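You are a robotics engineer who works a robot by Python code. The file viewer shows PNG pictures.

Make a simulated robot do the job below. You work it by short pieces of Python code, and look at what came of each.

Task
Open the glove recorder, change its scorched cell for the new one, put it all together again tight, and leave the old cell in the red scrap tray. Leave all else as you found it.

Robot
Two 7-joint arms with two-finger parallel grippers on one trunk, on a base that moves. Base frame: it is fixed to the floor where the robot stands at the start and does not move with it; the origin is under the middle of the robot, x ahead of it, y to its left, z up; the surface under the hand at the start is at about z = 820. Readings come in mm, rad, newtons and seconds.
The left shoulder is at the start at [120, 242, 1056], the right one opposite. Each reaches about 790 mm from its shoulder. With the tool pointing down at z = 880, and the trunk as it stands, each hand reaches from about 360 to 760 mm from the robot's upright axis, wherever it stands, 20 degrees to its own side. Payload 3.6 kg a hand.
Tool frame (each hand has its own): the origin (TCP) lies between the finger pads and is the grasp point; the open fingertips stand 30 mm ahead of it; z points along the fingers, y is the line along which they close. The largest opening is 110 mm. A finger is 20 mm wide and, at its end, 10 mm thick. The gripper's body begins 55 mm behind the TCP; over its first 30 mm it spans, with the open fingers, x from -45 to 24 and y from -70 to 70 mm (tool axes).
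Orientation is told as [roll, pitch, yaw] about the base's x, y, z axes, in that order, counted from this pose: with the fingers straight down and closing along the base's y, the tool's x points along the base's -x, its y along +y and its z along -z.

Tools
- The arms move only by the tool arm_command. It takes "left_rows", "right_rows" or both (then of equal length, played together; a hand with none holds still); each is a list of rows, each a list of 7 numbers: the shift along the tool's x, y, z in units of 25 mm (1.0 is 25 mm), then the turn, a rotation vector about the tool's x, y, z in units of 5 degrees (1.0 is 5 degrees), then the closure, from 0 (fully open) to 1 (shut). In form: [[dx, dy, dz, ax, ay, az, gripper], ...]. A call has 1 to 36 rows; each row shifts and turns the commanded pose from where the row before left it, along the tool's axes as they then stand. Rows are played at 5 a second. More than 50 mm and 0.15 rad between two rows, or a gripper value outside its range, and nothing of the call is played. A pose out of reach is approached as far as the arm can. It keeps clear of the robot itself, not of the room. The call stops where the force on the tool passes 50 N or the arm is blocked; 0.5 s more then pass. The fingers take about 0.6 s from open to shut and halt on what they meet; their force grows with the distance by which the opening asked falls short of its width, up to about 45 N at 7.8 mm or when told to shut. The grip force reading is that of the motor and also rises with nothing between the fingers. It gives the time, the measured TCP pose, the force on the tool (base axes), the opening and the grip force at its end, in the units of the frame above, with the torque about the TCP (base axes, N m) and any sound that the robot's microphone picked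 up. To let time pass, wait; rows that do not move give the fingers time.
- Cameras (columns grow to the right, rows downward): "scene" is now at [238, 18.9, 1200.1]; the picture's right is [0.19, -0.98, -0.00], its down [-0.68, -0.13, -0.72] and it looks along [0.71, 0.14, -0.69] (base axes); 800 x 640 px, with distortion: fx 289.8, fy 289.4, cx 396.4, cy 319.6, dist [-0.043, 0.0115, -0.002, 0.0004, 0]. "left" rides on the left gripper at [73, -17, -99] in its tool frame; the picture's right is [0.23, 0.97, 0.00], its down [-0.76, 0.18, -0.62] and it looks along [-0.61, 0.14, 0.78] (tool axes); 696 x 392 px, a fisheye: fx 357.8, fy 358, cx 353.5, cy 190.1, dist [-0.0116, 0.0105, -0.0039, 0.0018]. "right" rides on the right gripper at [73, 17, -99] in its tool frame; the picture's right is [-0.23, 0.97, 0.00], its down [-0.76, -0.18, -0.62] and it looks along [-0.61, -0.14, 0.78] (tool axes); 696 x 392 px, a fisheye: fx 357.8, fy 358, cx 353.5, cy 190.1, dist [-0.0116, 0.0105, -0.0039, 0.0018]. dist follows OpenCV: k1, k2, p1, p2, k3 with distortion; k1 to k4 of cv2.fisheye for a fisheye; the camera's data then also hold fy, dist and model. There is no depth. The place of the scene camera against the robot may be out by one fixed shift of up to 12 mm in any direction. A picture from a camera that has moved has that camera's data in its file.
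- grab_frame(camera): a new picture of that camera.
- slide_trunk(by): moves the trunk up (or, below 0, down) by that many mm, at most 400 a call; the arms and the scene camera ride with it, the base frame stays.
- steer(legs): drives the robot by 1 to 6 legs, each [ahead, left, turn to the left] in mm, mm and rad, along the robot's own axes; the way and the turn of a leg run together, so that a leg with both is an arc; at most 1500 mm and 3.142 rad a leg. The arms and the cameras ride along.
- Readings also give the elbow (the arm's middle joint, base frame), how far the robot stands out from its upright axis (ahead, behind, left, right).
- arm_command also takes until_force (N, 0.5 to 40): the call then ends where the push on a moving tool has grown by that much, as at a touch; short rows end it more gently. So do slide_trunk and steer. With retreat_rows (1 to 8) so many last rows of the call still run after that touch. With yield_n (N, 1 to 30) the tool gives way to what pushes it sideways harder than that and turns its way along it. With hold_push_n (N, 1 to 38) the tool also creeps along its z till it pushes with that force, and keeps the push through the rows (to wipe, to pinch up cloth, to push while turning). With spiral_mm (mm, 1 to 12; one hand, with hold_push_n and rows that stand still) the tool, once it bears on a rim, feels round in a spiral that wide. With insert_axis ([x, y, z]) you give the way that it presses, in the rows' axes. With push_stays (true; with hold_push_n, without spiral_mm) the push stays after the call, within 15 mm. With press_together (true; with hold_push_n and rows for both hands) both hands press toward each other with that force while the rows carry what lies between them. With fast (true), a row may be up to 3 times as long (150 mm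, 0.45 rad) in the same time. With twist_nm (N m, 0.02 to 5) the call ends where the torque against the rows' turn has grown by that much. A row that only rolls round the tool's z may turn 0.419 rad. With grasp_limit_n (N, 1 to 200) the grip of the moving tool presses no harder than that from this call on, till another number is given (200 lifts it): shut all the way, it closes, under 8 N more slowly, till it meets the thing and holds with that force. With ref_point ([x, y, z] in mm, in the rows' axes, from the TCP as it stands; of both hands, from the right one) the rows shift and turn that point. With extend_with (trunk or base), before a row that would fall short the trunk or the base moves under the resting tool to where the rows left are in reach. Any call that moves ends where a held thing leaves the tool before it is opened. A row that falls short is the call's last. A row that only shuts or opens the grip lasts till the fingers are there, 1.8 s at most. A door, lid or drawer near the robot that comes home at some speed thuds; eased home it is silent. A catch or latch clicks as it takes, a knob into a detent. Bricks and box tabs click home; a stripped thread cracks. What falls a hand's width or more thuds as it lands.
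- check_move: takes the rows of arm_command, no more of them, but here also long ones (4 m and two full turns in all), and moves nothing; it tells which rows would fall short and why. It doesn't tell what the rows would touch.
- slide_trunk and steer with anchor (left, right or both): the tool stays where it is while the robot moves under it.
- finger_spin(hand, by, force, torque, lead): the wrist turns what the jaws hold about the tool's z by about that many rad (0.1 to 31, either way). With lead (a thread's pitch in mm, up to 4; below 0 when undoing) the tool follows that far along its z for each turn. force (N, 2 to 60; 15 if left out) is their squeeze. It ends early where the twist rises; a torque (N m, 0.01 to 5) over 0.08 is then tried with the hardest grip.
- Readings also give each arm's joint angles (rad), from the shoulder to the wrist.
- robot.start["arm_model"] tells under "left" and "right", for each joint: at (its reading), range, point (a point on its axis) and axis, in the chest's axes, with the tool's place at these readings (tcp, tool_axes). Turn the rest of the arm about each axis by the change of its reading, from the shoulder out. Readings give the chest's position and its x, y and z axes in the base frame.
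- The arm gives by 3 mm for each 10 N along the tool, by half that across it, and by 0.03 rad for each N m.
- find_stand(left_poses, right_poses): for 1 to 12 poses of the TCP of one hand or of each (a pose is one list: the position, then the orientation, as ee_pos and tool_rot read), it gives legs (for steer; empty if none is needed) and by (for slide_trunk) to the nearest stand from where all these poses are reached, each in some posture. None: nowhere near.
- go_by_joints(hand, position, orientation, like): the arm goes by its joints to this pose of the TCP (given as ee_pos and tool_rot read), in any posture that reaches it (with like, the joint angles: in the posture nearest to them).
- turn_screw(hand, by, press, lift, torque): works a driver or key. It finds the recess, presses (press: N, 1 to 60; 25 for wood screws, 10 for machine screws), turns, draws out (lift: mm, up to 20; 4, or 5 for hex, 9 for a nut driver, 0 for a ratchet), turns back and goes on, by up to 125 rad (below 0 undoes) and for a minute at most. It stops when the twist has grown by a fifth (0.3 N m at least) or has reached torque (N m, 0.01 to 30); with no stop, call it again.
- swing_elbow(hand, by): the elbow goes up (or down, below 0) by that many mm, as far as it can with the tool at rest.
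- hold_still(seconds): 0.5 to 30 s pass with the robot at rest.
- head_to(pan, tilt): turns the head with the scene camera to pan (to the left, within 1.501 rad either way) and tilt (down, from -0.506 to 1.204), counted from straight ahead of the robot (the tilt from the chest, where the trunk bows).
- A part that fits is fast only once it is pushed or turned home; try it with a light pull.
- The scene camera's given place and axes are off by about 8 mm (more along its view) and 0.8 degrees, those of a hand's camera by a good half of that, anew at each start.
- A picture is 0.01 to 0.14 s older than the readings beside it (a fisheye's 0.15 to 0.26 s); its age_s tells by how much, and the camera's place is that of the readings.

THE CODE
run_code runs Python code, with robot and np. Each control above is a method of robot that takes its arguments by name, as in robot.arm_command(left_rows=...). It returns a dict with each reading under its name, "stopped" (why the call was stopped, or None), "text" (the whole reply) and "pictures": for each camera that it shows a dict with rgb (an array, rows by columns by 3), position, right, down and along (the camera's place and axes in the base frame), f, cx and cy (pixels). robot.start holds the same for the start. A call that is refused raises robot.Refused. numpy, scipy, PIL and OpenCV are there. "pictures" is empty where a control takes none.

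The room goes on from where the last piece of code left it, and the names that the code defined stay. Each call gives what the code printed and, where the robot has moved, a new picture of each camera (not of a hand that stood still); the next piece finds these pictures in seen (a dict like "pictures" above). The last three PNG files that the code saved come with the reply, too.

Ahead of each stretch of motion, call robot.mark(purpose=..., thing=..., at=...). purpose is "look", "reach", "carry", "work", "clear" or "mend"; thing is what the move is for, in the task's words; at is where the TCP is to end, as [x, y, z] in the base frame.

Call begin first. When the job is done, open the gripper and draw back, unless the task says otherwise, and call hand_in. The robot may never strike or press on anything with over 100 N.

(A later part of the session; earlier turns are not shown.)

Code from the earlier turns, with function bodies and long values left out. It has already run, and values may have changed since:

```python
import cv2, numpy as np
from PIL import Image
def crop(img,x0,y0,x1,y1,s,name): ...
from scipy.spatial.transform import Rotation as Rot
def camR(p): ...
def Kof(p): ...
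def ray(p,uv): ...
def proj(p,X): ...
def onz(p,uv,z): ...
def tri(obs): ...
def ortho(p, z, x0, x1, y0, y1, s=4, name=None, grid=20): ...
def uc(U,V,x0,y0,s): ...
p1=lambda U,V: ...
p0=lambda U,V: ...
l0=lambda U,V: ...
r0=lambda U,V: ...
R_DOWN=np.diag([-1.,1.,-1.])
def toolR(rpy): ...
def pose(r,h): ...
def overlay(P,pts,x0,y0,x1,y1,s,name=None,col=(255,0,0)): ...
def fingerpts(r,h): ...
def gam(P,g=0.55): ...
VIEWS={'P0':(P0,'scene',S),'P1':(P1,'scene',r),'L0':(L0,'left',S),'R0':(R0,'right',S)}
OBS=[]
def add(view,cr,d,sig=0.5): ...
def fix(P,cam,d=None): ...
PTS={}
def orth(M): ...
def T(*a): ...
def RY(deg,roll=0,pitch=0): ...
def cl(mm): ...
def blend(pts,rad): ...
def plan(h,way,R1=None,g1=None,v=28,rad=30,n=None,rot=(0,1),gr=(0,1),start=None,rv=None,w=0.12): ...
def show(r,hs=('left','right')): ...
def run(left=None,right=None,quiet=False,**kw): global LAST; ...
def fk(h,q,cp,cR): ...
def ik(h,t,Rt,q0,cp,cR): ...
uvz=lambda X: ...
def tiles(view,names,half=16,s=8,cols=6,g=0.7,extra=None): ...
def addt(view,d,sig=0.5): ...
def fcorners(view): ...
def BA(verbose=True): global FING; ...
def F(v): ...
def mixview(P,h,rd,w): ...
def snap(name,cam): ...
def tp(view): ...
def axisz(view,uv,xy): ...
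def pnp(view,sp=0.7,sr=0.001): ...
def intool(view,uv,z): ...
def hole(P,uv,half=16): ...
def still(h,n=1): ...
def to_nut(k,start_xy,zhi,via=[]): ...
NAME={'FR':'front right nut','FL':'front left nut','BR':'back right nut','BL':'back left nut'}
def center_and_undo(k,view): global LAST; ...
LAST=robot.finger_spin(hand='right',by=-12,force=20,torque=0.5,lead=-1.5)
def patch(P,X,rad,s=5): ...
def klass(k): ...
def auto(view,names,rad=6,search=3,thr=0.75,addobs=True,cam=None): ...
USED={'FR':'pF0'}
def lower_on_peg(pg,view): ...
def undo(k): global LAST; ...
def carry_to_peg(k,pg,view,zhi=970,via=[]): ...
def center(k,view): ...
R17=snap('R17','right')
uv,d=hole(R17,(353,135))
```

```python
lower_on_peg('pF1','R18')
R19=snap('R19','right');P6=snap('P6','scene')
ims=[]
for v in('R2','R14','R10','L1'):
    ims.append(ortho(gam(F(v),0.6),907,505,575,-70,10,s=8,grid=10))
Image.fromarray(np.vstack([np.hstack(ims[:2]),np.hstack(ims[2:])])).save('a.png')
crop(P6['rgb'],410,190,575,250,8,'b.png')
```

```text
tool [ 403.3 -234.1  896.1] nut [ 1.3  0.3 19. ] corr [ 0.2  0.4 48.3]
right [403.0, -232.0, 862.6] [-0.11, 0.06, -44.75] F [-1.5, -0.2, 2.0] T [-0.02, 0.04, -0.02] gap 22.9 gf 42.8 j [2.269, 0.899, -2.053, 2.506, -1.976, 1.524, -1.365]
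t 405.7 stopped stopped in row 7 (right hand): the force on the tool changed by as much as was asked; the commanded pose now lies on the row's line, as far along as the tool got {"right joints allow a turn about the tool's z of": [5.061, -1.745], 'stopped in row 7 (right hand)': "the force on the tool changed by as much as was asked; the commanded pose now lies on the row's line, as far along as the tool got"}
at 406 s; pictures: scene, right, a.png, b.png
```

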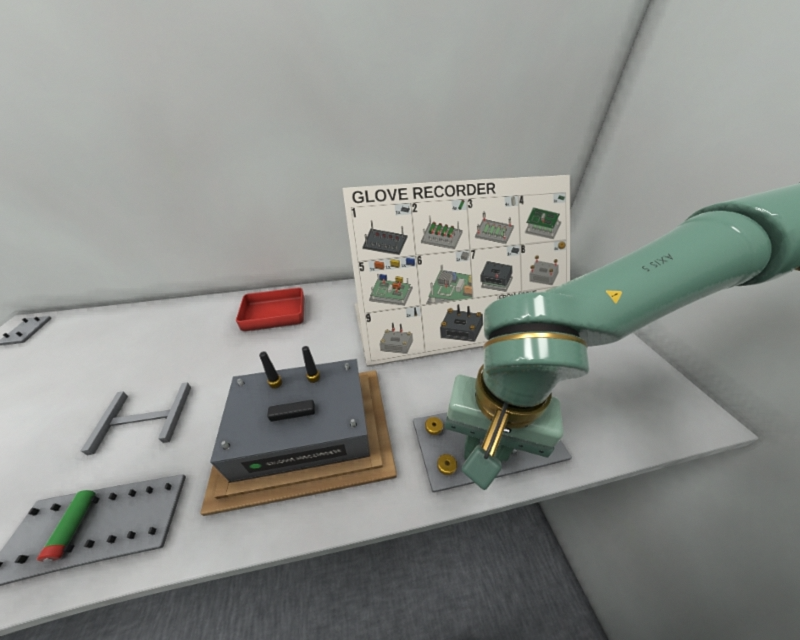

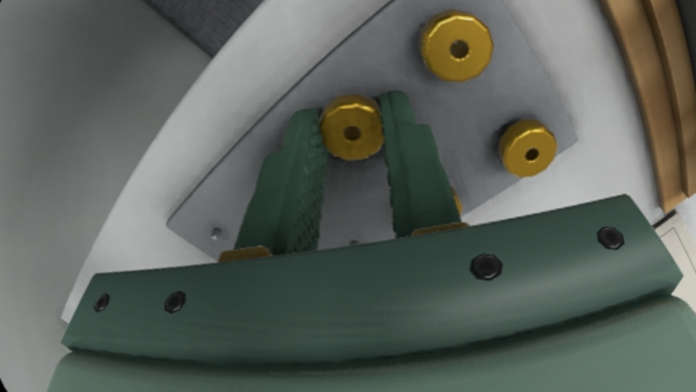

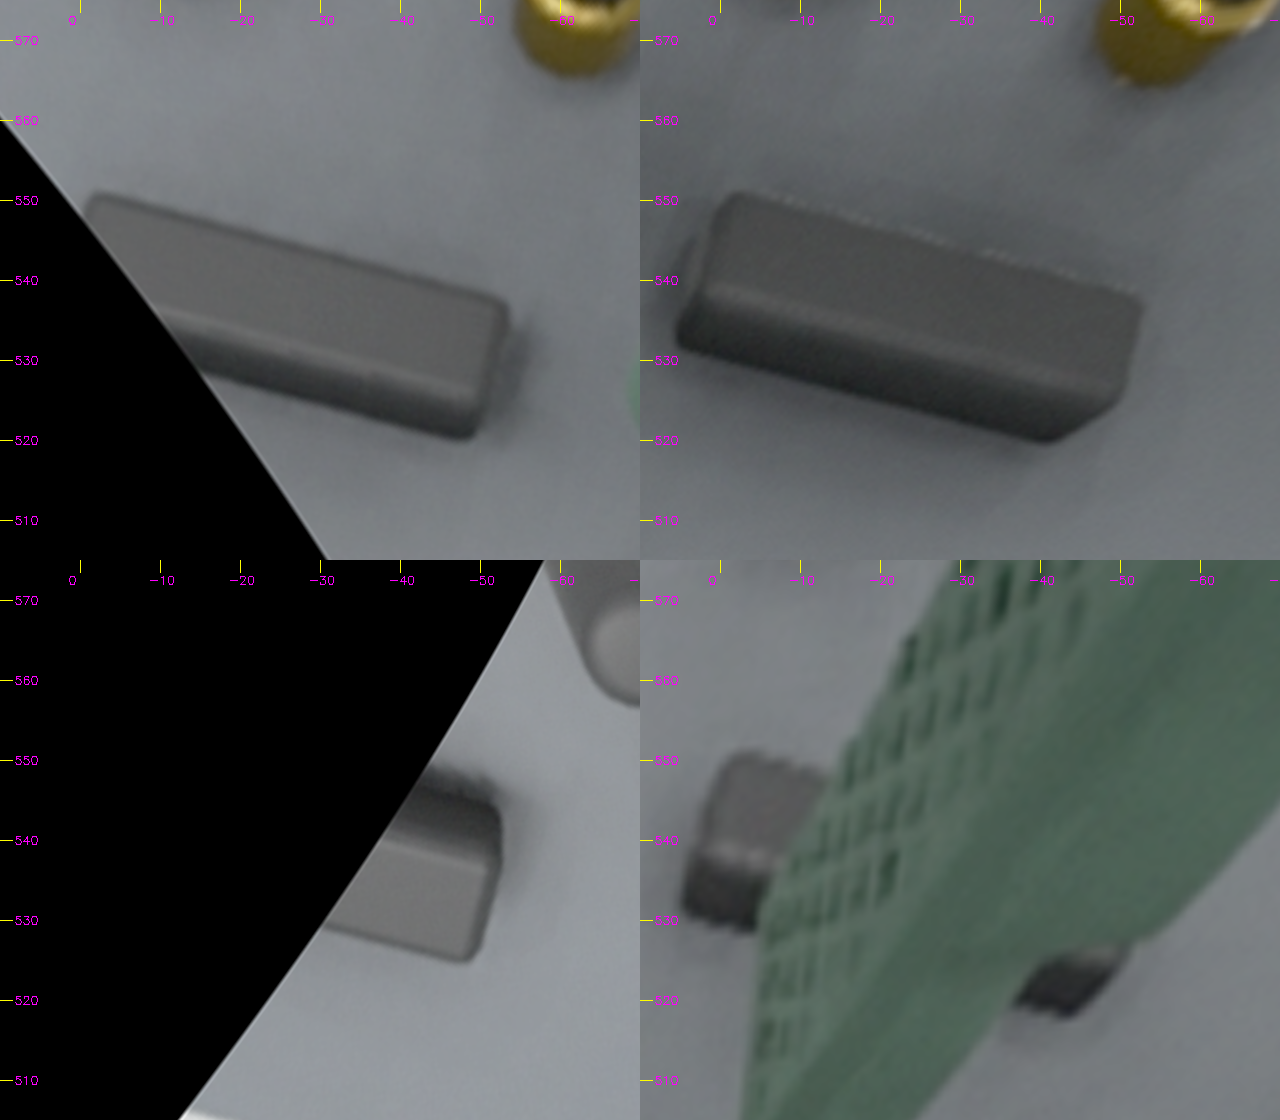

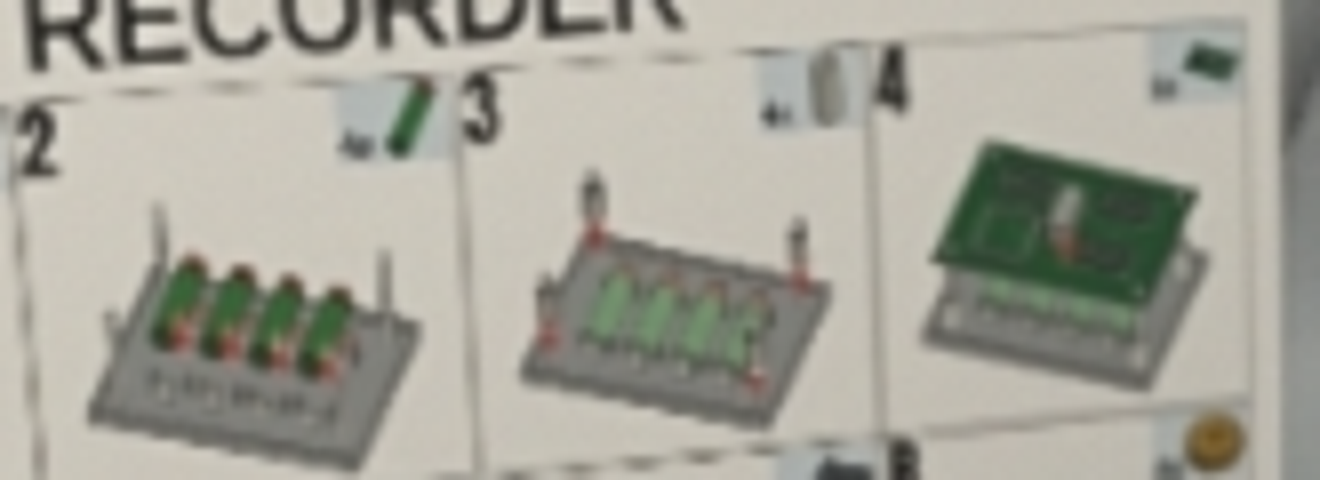

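```python
USED['BL']='pF1'
YD=-14.9;YAW=np.radians(YD);Uv=np.array([np.cos(YAW),np.sin(YAW),0]);Vv=np.array([-np.sin(YAW),np.cos(YAW),0])
DC=np.mean([PTS[k] for k in NAME],0);DC[2]=0
def dev(u,v,z): return DC+u*Uv+v*Vv+[0,0,z]
def todev(X): X=np.atleast_2d(X)-DC;return np.c_[X@Uv,X@Vv,X[:,2]]
print(DC,todev([538,-25.5,907]),todev([PTS[k] for k in NAME]))
t,R=pose(LAST,'right');t[:2]=PTS['pF1'][:2]
robot.mark(purpose="clear", thing="nut on its peg", at=[t[0],t[1],t[2]+20])
run(right=[[0,0,0,0,0,0,cl(38)]],quiet=True)
H=dev(-15.2,0,925.5)
robot.mark(purpose="reach", thing="cover of the glove recorder (handle)", at=list(H))
rows=plan('right',[[t[0],t[1],968],[H[0],H[1],968],H],RY(YD-90),g1=cl(32),start=(t,R),rad=[45,25],rot=(0.1,0.8),gr=(0.3,0.7))
c=robot.check_move(right_rows=rows)['text'];assert 'every' in c,c
run(right=rows+[[0,0,0,0,0,0,cl(32)]])
R20=snap('R20','right')
ortho(gam(F('R20'),0.6),907,480,620,-130,20,s=7,grid=10,name='a.png')
print(tp('R20')[0],todev(tp('R20')[0]))
```

```text
[552.8 -29.6   0. ] [[-15.3   0.2 907. ]] [[-45.9 -73.8 908.7]
 [-45.9  73.9 908.7]
 [ 45.8 -74.  908.7]
 [ 46.   73.9 908.7]]
right [540.0, -27.1, 926.4] [0.06, 0.17, -105.54] F [0.4, -0.7, 0.0] T [-0.01, -0.04, 0.0] gap 32.2 gf 0.1 j [2.21, 0.136, -1.805, 1.677, -1.714, 1.625, -0.426]
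t 410.1 stopped None {"right joints allow a turn about the tool's z of": [3.491, -2.443]}
[539.3 -26.6 926.5] [[-13.8  -0.6 926.5]]
at 410 s; pictures: scene, right, a.png
```

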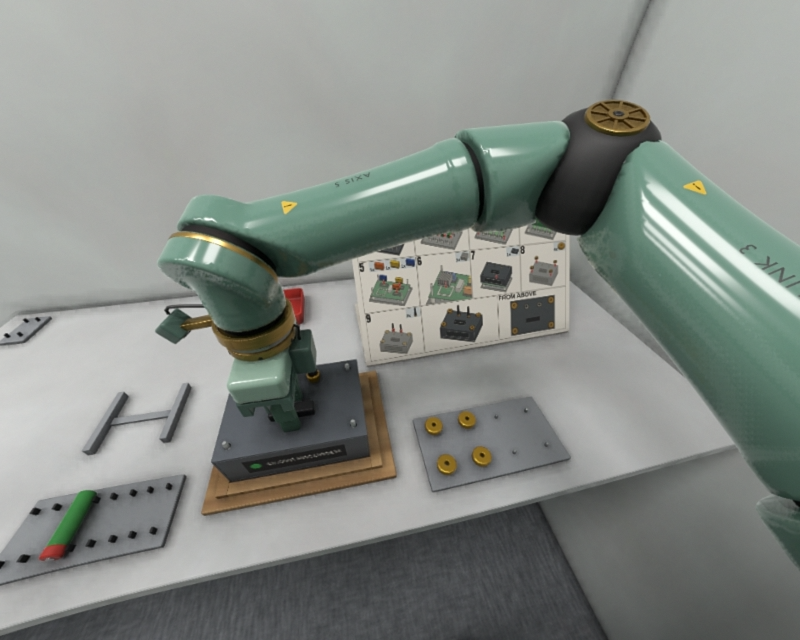

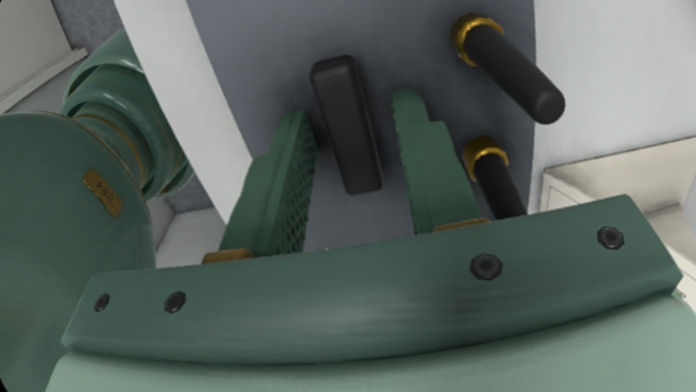

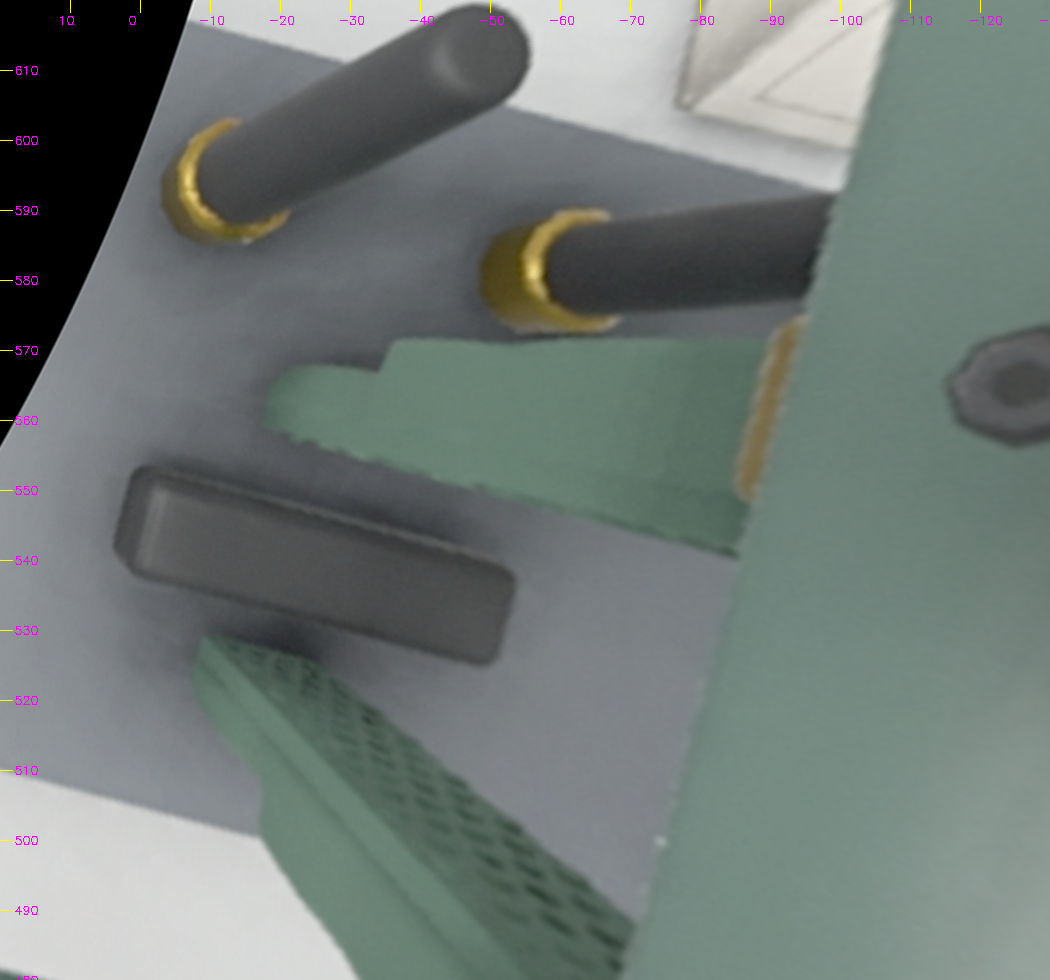

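```python
def orthod(P,z,u0,u1,v0,v1,s=5,name=None,grid=10,lines=False):
    us=u1-np.arange(int((u1-u0)*s))/s;vs=v1-np.arange(int((v1-v0)*s))/s
    A,B=np.meshgrid(us,vs,indexing='ij');X=DC+A.reshape(-1,1)*Uv+B.reshape(-1,1)*Vv+[0,0,z]
    uv=proj(P,X).astype(np.float32).reshape(A.shape+(2,));im=cv2.remap(P['rgb'],uv[...,0],uv[...,1],cv2.INTER_CUBIC)
    if grid:
        for x in np.arange(np.ceil(u0/grid)*grid,u1,grid):
            v=int(round((u1-x)*s)); cv2.line(im,(0,v),(10,v),(255,255,0),1); cv2.putText(im,str(int(x)),(12,v+4),0,0.4,(255,0,255),1)
        for y in np.arange(np.ceil(v0/grid)*grid,v1,grid):
            u=int(round((v1-y)*s)); cv2.line(im,(u,0),(u,10),(255,255,0),1); cv2.putText(im,str(int(y)),(u-10,22),0,0.4,(255,0,255),1)
    if name: Image.fromarray(im).save(name)
    return im
t,R=tp('R20');print(np.degrees(Rot.from_matrix(R@R_DOWN.T).as_euler('xyz')).round(2).tolist())
rows=plan('right',[[538.3,-26.2,925.5]],RY(YD-90),g1=cl(20),start=(t,R),n=2)
run(right=rows+[[0,0,0,0,0,0,1]]*4)
R21=snap('R21','right')
```

```text
[-0.02, 0.13, -105.45]
right [539.5, -26.6, 926.4] [-0.06, -0.23, -105.02] F [-3.3, -1.0, 3.3] T [0.07, -0.05, -0.07] gap 15.5 gf 44.7 j [2.211, 0.131, -1.806, 1.67, -1.71, 1.632, -0.438]
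t 411.7 stopped None {'left_mean force': [0.28, -0.19, -0.04], 'right_mean force': [-2.31, -0.68, 4.53], "right joints allow a turn about the tool's z of": [3.491, -2.443]}
at 412 s; pictures: scene, right
```

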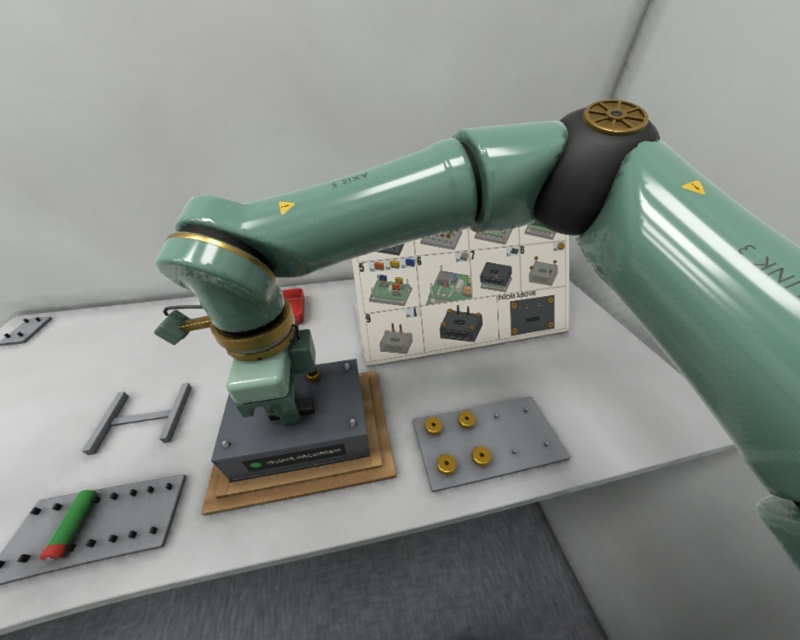

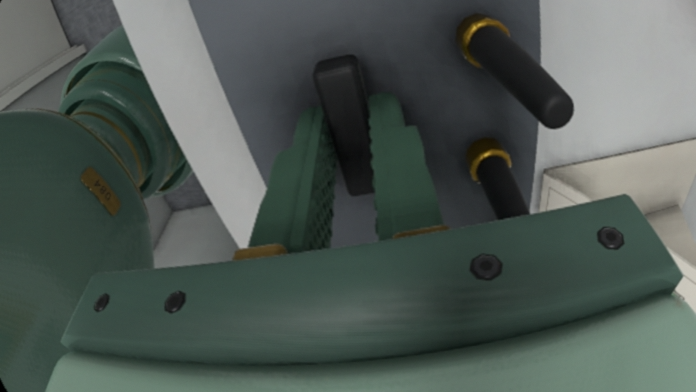

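```python
COVER_SEAT=(pose(LAST,'right'),tp('R21'))
robot.mark(purpose="carry", thing="cover of the glove recorder (lift off)", at=[538.5,-26.3,1012])
t,R=pose(LAST,'right');up=R.T@np.array([0,0,1.])
run(right=[[*(up*d/25),0,0,0,1] for d in [2,3,4]+[5]*15+[2]],until_force=16)
R22=snap('R22','right');P7=snap('P7','scene')
crop(P7['rgb'],190,330,410,520,5,'a.png')
```

```text
right [539.3, -26.6, 1010.6] [-0.17, -0.34, -104.97] F [-1.3, 0.2, -2.5] T [0.02, 0.05, 0.0] gap 15.5 gf 45.9 j [2.365, 0.129, -1.742, 1.578, -1.614, 1.794, -0.59]
t 415.9 stopped None {"right joints allow a turn about the tool's z of": [3.665, -2.269]}
at 416 s; pictures: scene, right, a.png
```

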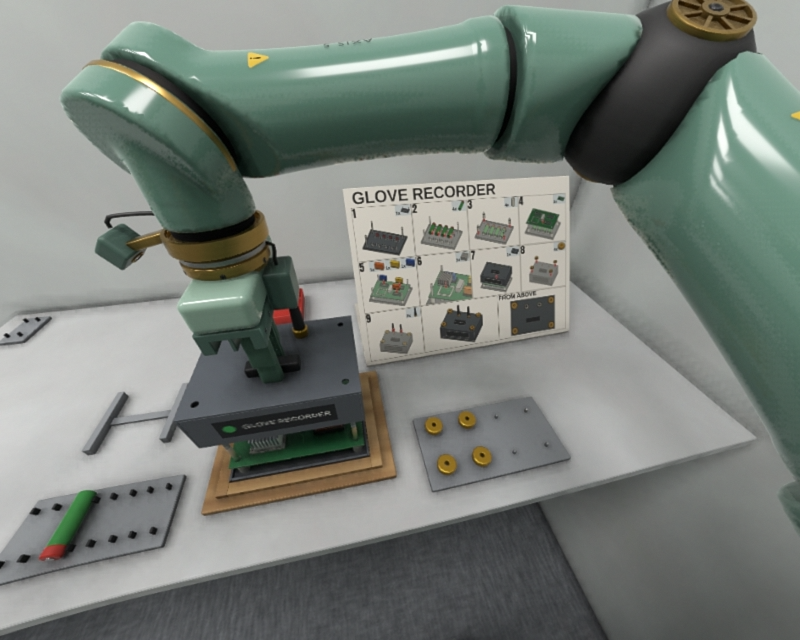

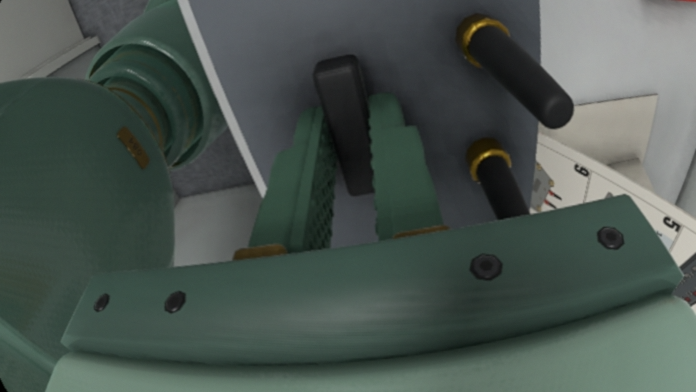

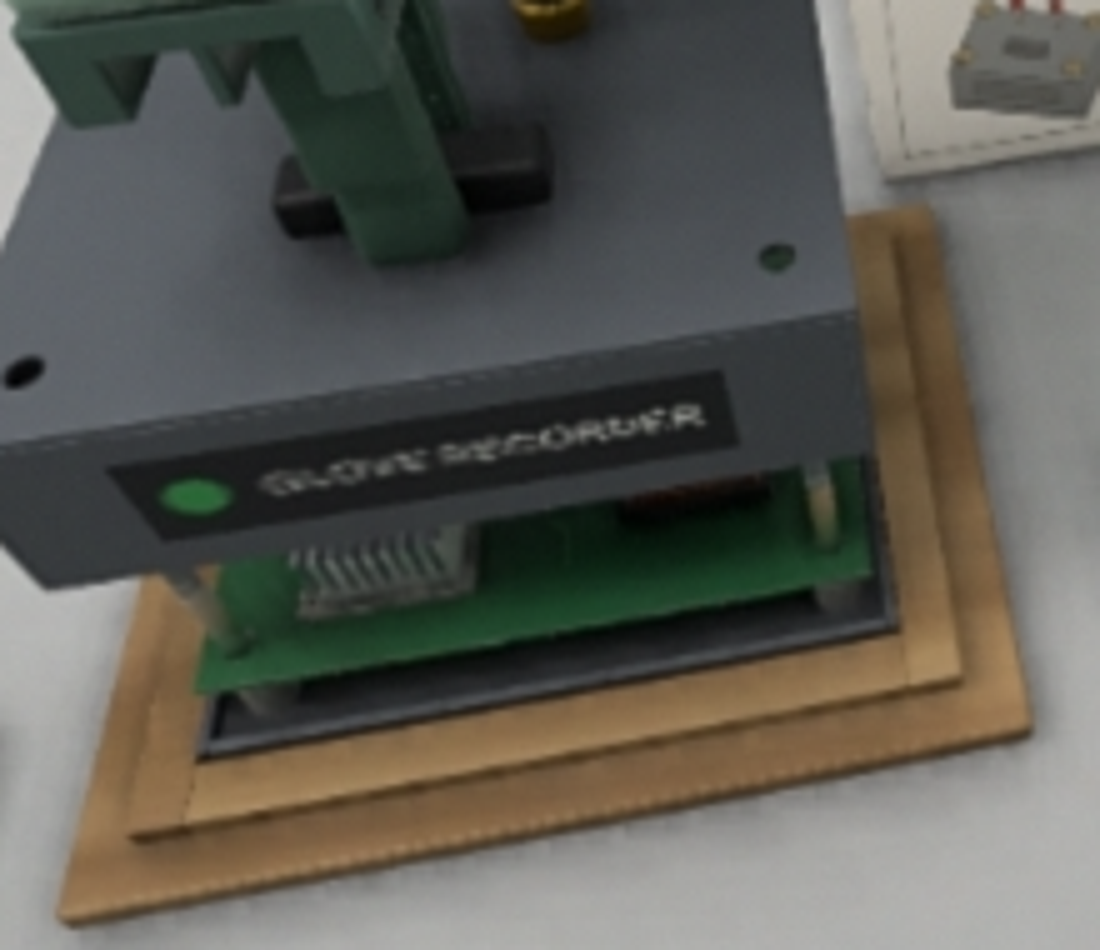

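```python
COVER_HOVER=(pose(LAST,'right'),tp('R22'));
park=dev(-15.2,-275,1005)
robot.mark(purpose="carry", thing="cover of the glove recorder (hold aside)", at=list(park))
COVER_ROWS=plan('right',[park],v=26)
c=robot.check_move(right_rows=COVER_ROWS)['text'];assert 'every' in c,c
run(right=COVER_ROWS);print(uvz(LAST['right_elbow']))
P8=snap('P8','scene')
crop(P8['rgb'],190,345,410,520,6,'a.png')
```

```text
right [470.3, -290.8, 1004.6] [-0.23, -0.34, -104.91] F [0.1, -0.4, -1.4] T [-0.02, 0.04, 0.0] gap 15.5 gf 45.3 j [2.581, 0.99, -1.948, 2.149, -1.738, 1.927, -0.951]
t 419.2 stopped None {"right joints allow a turn about the tool's z of": [4.014, -1.92]}
[[ 411.  -424.5 1177.3]]
at 419 s; pictures: scene, right, a.png
```

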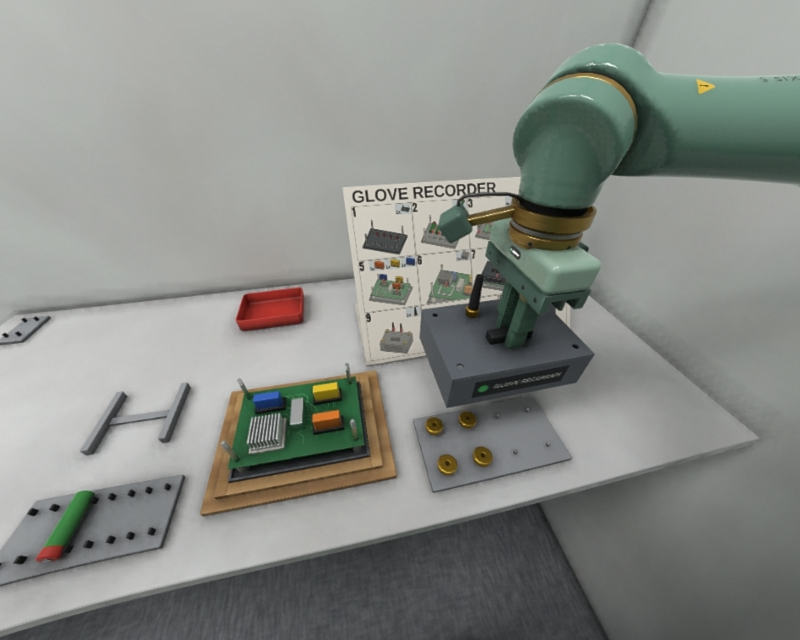

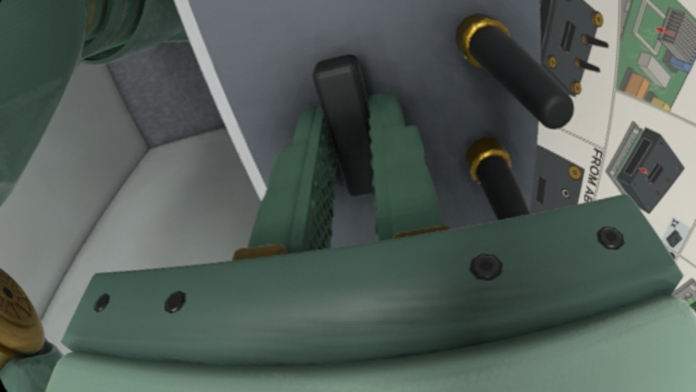

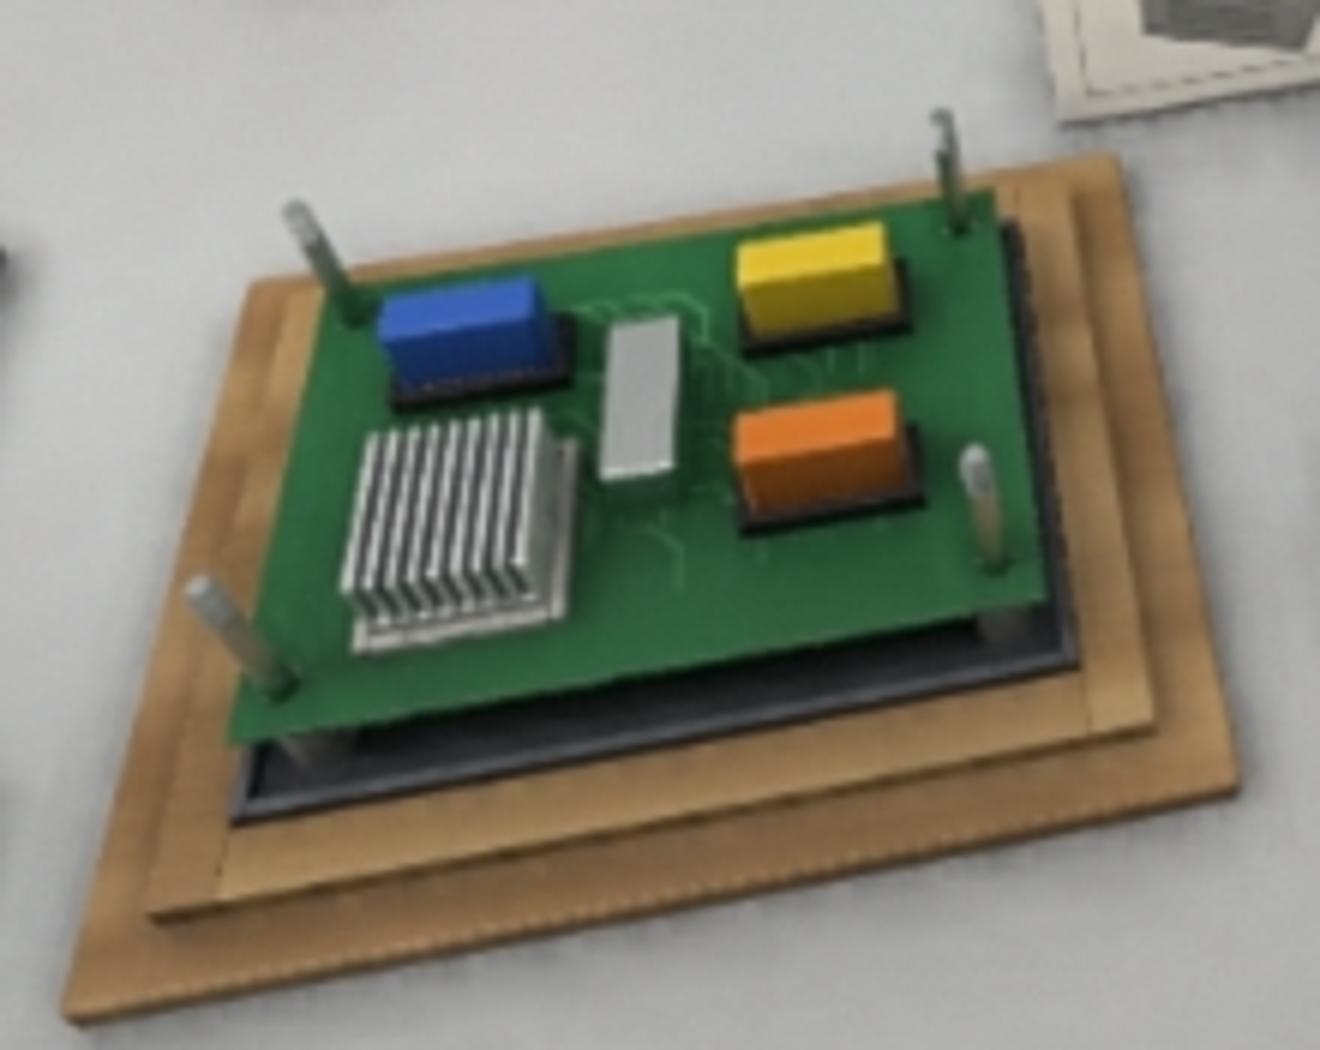

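```python
def autos(view,ref,names,rad=7,search=3,thr=0.8):
    P=F(view);Q=F(ref);out={}
    for o in [o for o in OBS if o[0]==ref and o[1] in names]:
        k=o[1];big,ok=patch(P,PTS[k],rad+search);Xr=onz(Q,o[2],PTS[k][2])[0];tm,ok2=patch(Q,Xr,rad)
        if not(ok and ok2): continue
        m=cv2.matchTemplate(big,tm,cv2.TM_CCOEFF_NORMED);i,j=np.unravel_index(m.argmax(),m.shape)
        if m[i,j]>thr and 0<i<m.shape[0]-1 and 0<j<m.shape[1]-1:
            OBS.append((view,k,tuple(proj(P,PTS[k]+[i/5-search,j/5-search,0])[0]),0.5));out[k]=(round(float(m[i,j]),2),round(i/5-search,1),round(j/5-search,1))
    print(out)
KS=[k for k in PTS if k[0]=='k']
autos('P8','P2',KS+['woodFL','plFL','plFR','plBL','pF2','pF3','pB2','pB3']);pnp('P8',2,0.003)
c8=lambda U,V:uc(U,V,190,345,6)
for k,uv in dict(FL=(281,687),FR=(996,562),BL=(356,316),BR=(959,228)).items(): print(k,'hole',todev(axisz('P8',c8(*uv),PTS[k][:2])))
for k,uv in dict(FL=(198,586),FR=(974,455),BL=(293,208),BR=(941,117)).items(): print(k,'tip',todev(axisz('P8',c8(*uv),PTS[k][:2])))
a=orthod(F('P8'),865,-70,80,-95,95,s=6);Image.fromarray(a).save('a.png')
a=orthod(F('P8'),881,-70,80,-95,95,s=6);Image.fromarray(a).save('b.png')
ims=[orthod(F(v),838,20,170,160,330,s=3.5,grid=20) for v in('P8','L1','R17','L2')]
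Image.fromarray(np.vstack([np.hstack(ims[:2]),np.hstack(ims[2:])])).save('c.png')
```

```text
{'woodFL': (0.99, np.float64(1.0), np.float64(-0.4)), 'plFL': (0.97, np.float64(0.4), np.float64(-1.0)), 'plFR': (0.99, np.float64(0.4), np.float64(-0.8)), 'plBL': (0.98, np.float64(0.6), np.float64(-1.4)), 'pF2': (0.86, np.float64(0.6), np.float64(-1.4)), 'pF3': (0.96, np.float64(0.4), np.float64(-1.4)), 'kF0': (0.99, np.float64(0.6), np.float64(-0.8)), 'kF1': (1.0, np.float64(0.6), np.float64(-0.8)), 'kF2': (0.99, np.float64(0.6), np.float64(-0.8)), 'kF3': (1.0, np.float64(0.6), np.float64(-0.8)), 'kB0': (0.99, np.float64(0.8), np.float64(-0.6)), 'kB1': (0.99, np.float64(0.6), np.float64(-0.8)), 'kB2': (0.99, np.float64(0.8), np.float64(-0.8)), 'kB3': (0.99, np.float64(0.8), np.float64(-0.8)), 'kB6': (1.0, np.float64(0.4), np.float64(-1.0))}
P8 dv [-0.3  0.5 -0.1] rms 0.17
FL hole [[-45.7  73.7 860.6]]
FR hole [[-45.9 -74.2 860.1]]
BL hole [[ 46.3  73.5 861.1]]
BR hole [[ 45.8 -73.7 859.7]]
FL tip [[-45.5  73.5 904. ]]
FR tip [[-45.9 -74.  904.4]]
BL tip [[ 46.2  73.6 903.6]]
BR tip [[ 45.8 -74.1 902.7]]
at 419 s; pictures: a.png, b.png, c.png
```

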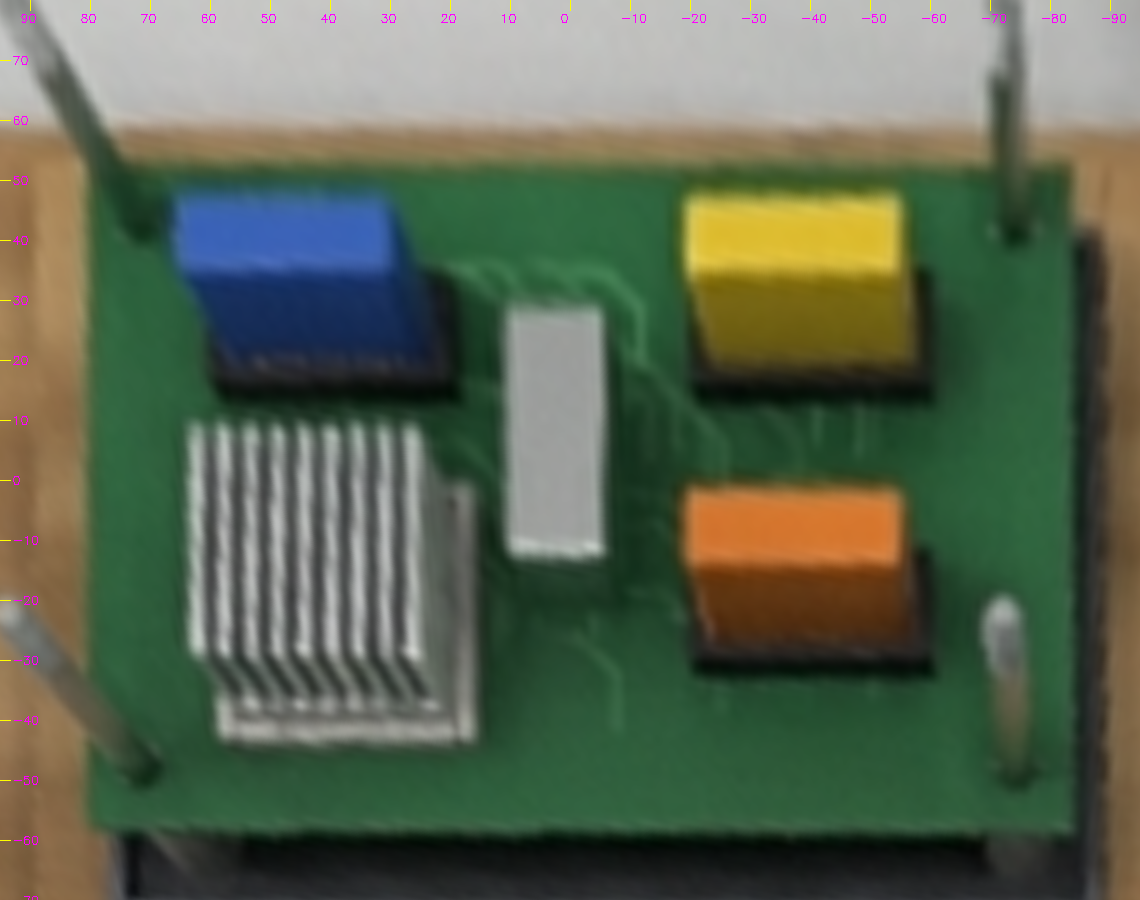

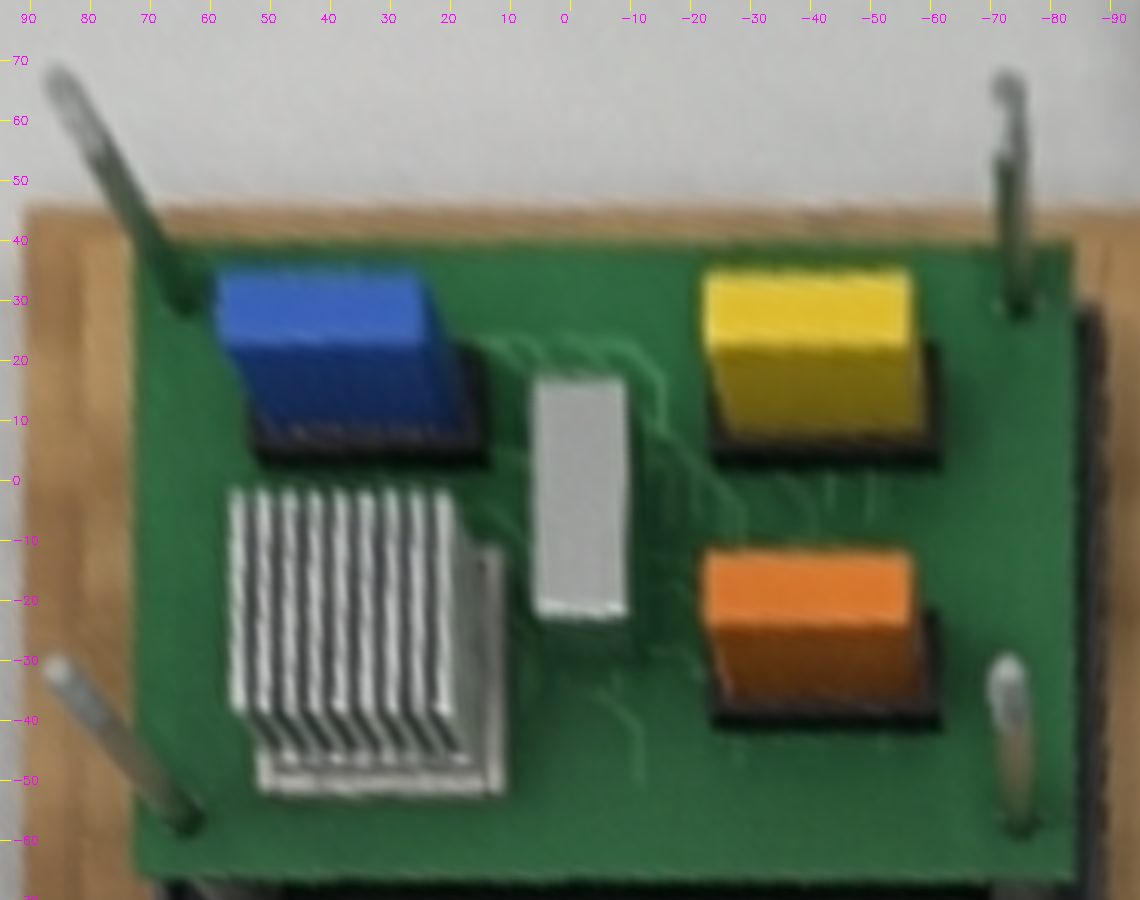

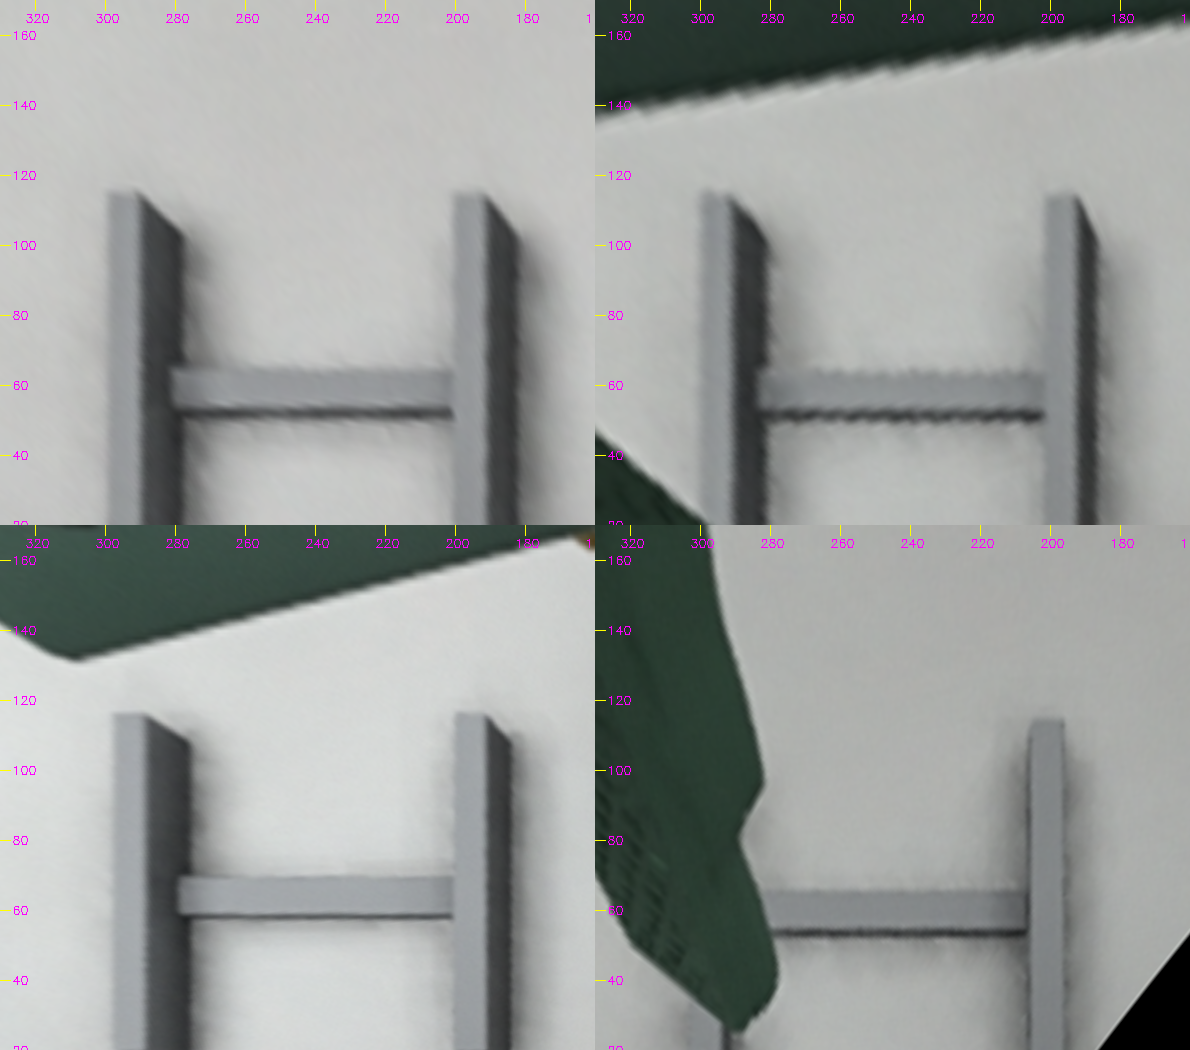

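```python
robot.mark(purpose="reach", thing="circuit board of the glove recorder (grip bar)", at=list(dev(0,0,893.5)))
rows=plan('left',[dev(0,40,985),dev(0,0,945)],RY(YD+90),g1=cl(56),rad=40)
c=robot.check_move(left_rows=rows)['text'];assert 'every' in c,c
run(left=rows+[[0,0,0,0,0,0,cl(56)]]*2)
L3=snap('L3','left')
for k in NAME: PTS['t'+k]=np.r_[PTS[k][:2],903.7];PTS['h'+k]=np.r_[PTS[k][:2],860.5]
fc=fcorners('L3')
Image.fromarray(tiles('L3',['tFL','tBL','tFR','tBR','hFL','hBL','woodFL','kF0','kF1','kF2','kF3','kB0','kB1','kB2','kB3','kB6']+list(fc),extra=fc,cols=5)).save('a.png')
orthod(F('L3'),877,-70,80,-40,120,s=6,name='b.png');print(todev(tp('L3')[0]))
```

```text
left [554.2, -32.0, 945.0] [0.23, -0.29, 75.06] F [0.0, 0.2, -0.3] T [0.04, 0.03, 0.02] gap 56.3 gf 0.0 j [2.039, 0.283, -1.553, 1.716, -2.035, 1.979, -0.946]
t 422.9 stopped None {'left_mean force': [0.09, -0.02, 0.56], 'right_mean force': [0.04, 0.04, -1.79], "left joints allow a turn about the tool's z of": [2.094, -4.363]}
[[  2.4  -2.1 944.9]]
at 423 s; pictures: scene, left, a.png, b.png
```

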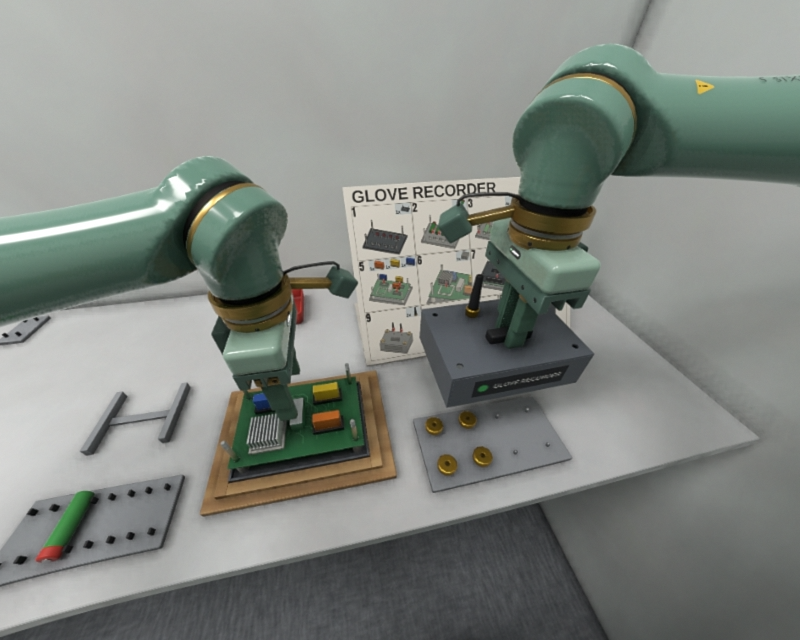

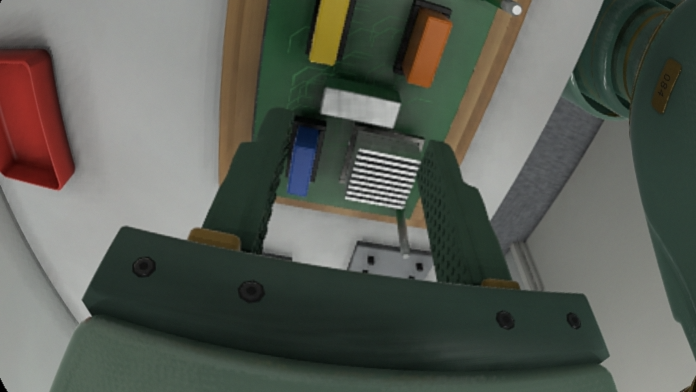

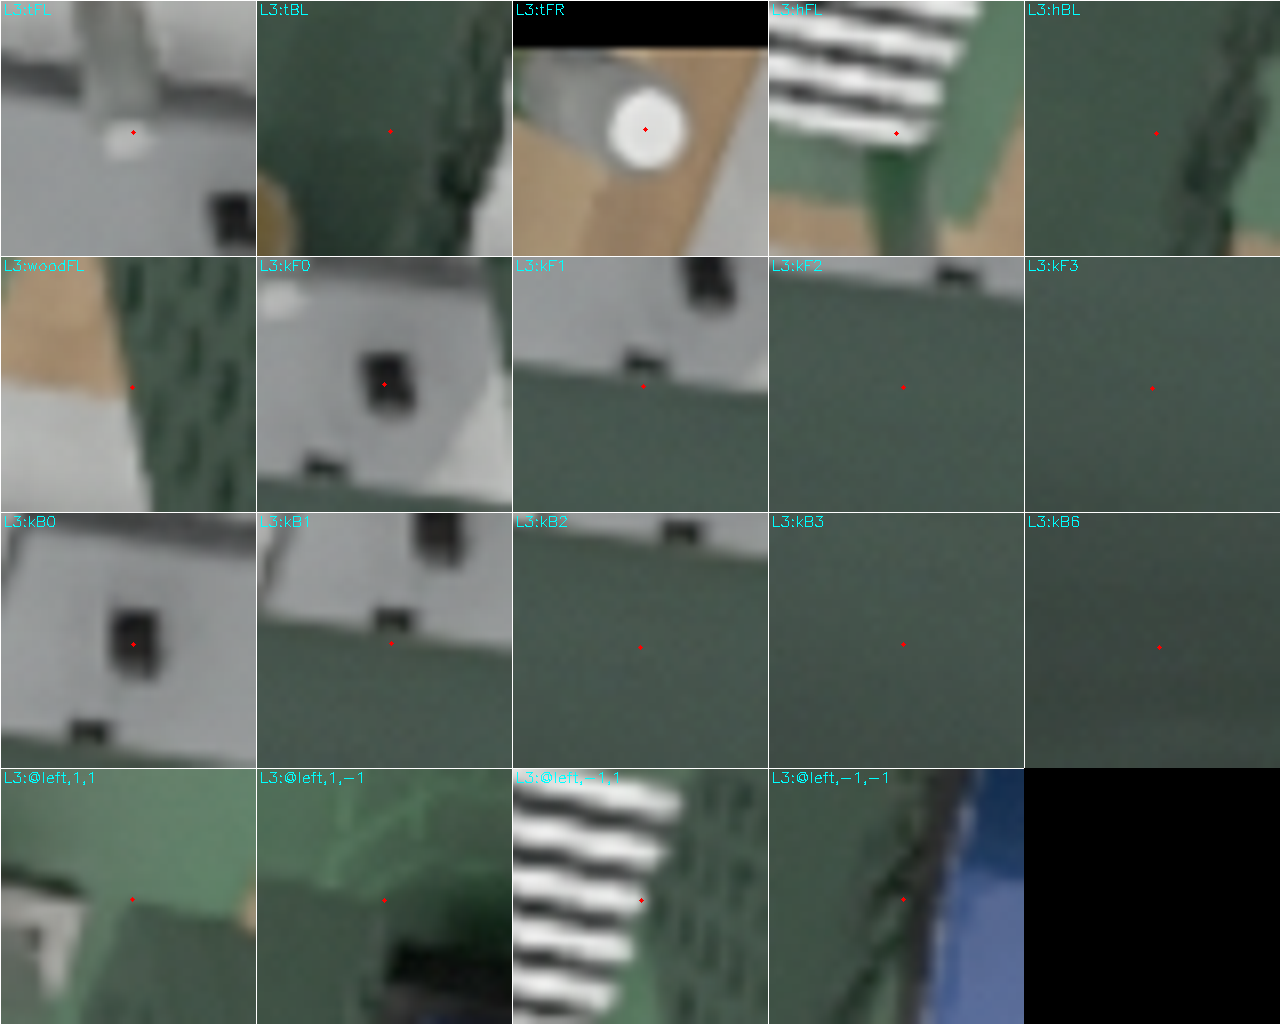

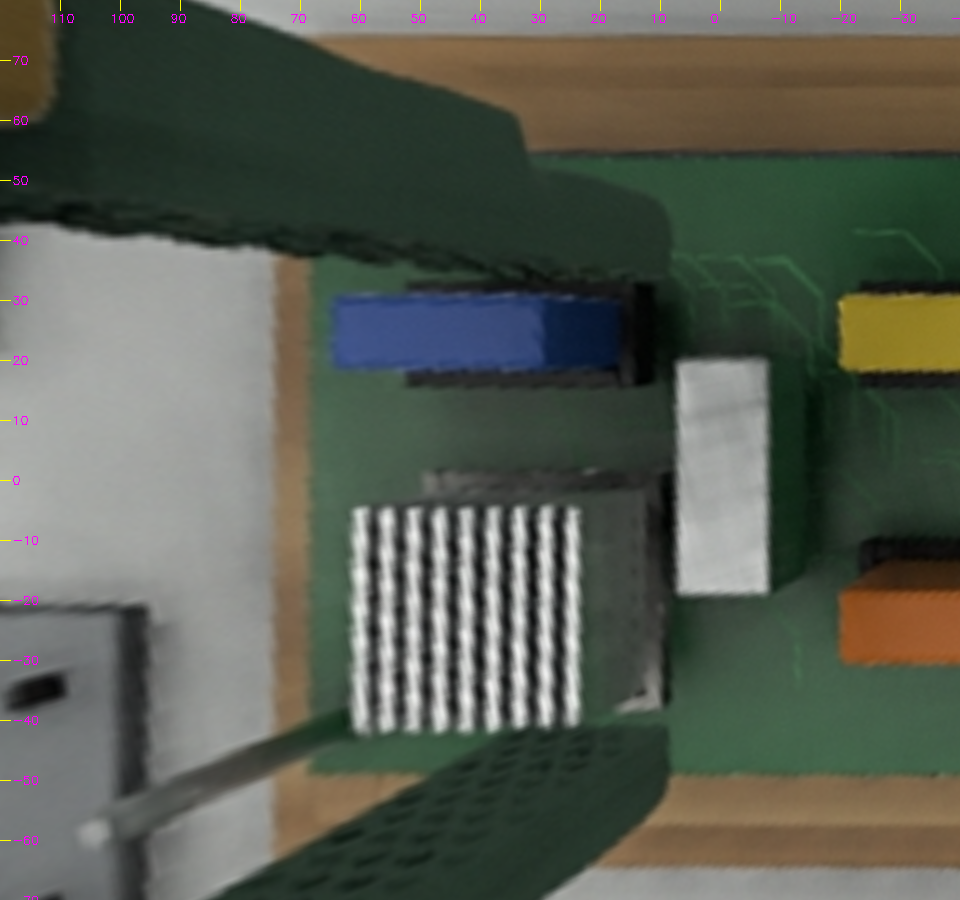

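```python
addt('L3',{'tFL':(128,140),'tFR':(646,129),'kF0':(388,385),'kB0':(135,644),'@left,1,1':(131,900),'@left,1,-1':(385,901)})
pnp('L3');t,R=tp('L3');print(todev(t))
print(todev(onz(F('L3'),proj(F('L3'),[dev(0.7,-0.3,877)]),875)))
run(left=plan('left',[dev(0.4,0,893.5)],RY(YD+90),g1=cl(50),start=(t,R),v=16)+[[0,0,0,0,0,0,cl(50)]]*2)
L4=snap('L4','left')
orthod(F('L4'),875,-70,80,-40,120,s=6,name='b.png');print(todev(tp('L4')[0]))
```

```text
L3 dv [ 0.1 -0.2  0.2] rms 0.5
[[  2.3  -2.2 944.7]]
[[  0.4   0.6 875. ]]
left [551.8, -28.1, 892.7] [-0.06, 0.06, 75.0] F [-1.1, -0.3, -0.4] T [-0.02, 0.01, -0.03] gap 51.2 gf 0.0 j [1.936, 0.302, -1.595, 1.768, -2.096, 1.887, -0.873]
t 424.5 stopped None {'left_mean force': [-0.48, 0.05, 0.17], 'right_mean force': [-0.31, 0.01, -2.29], "left joints allow a turn about the tool's z of": [2.094, -4.363]}
[[ -0.5   0.9 892.7]]
at 425 s; pictures: scene, left, b.png
```

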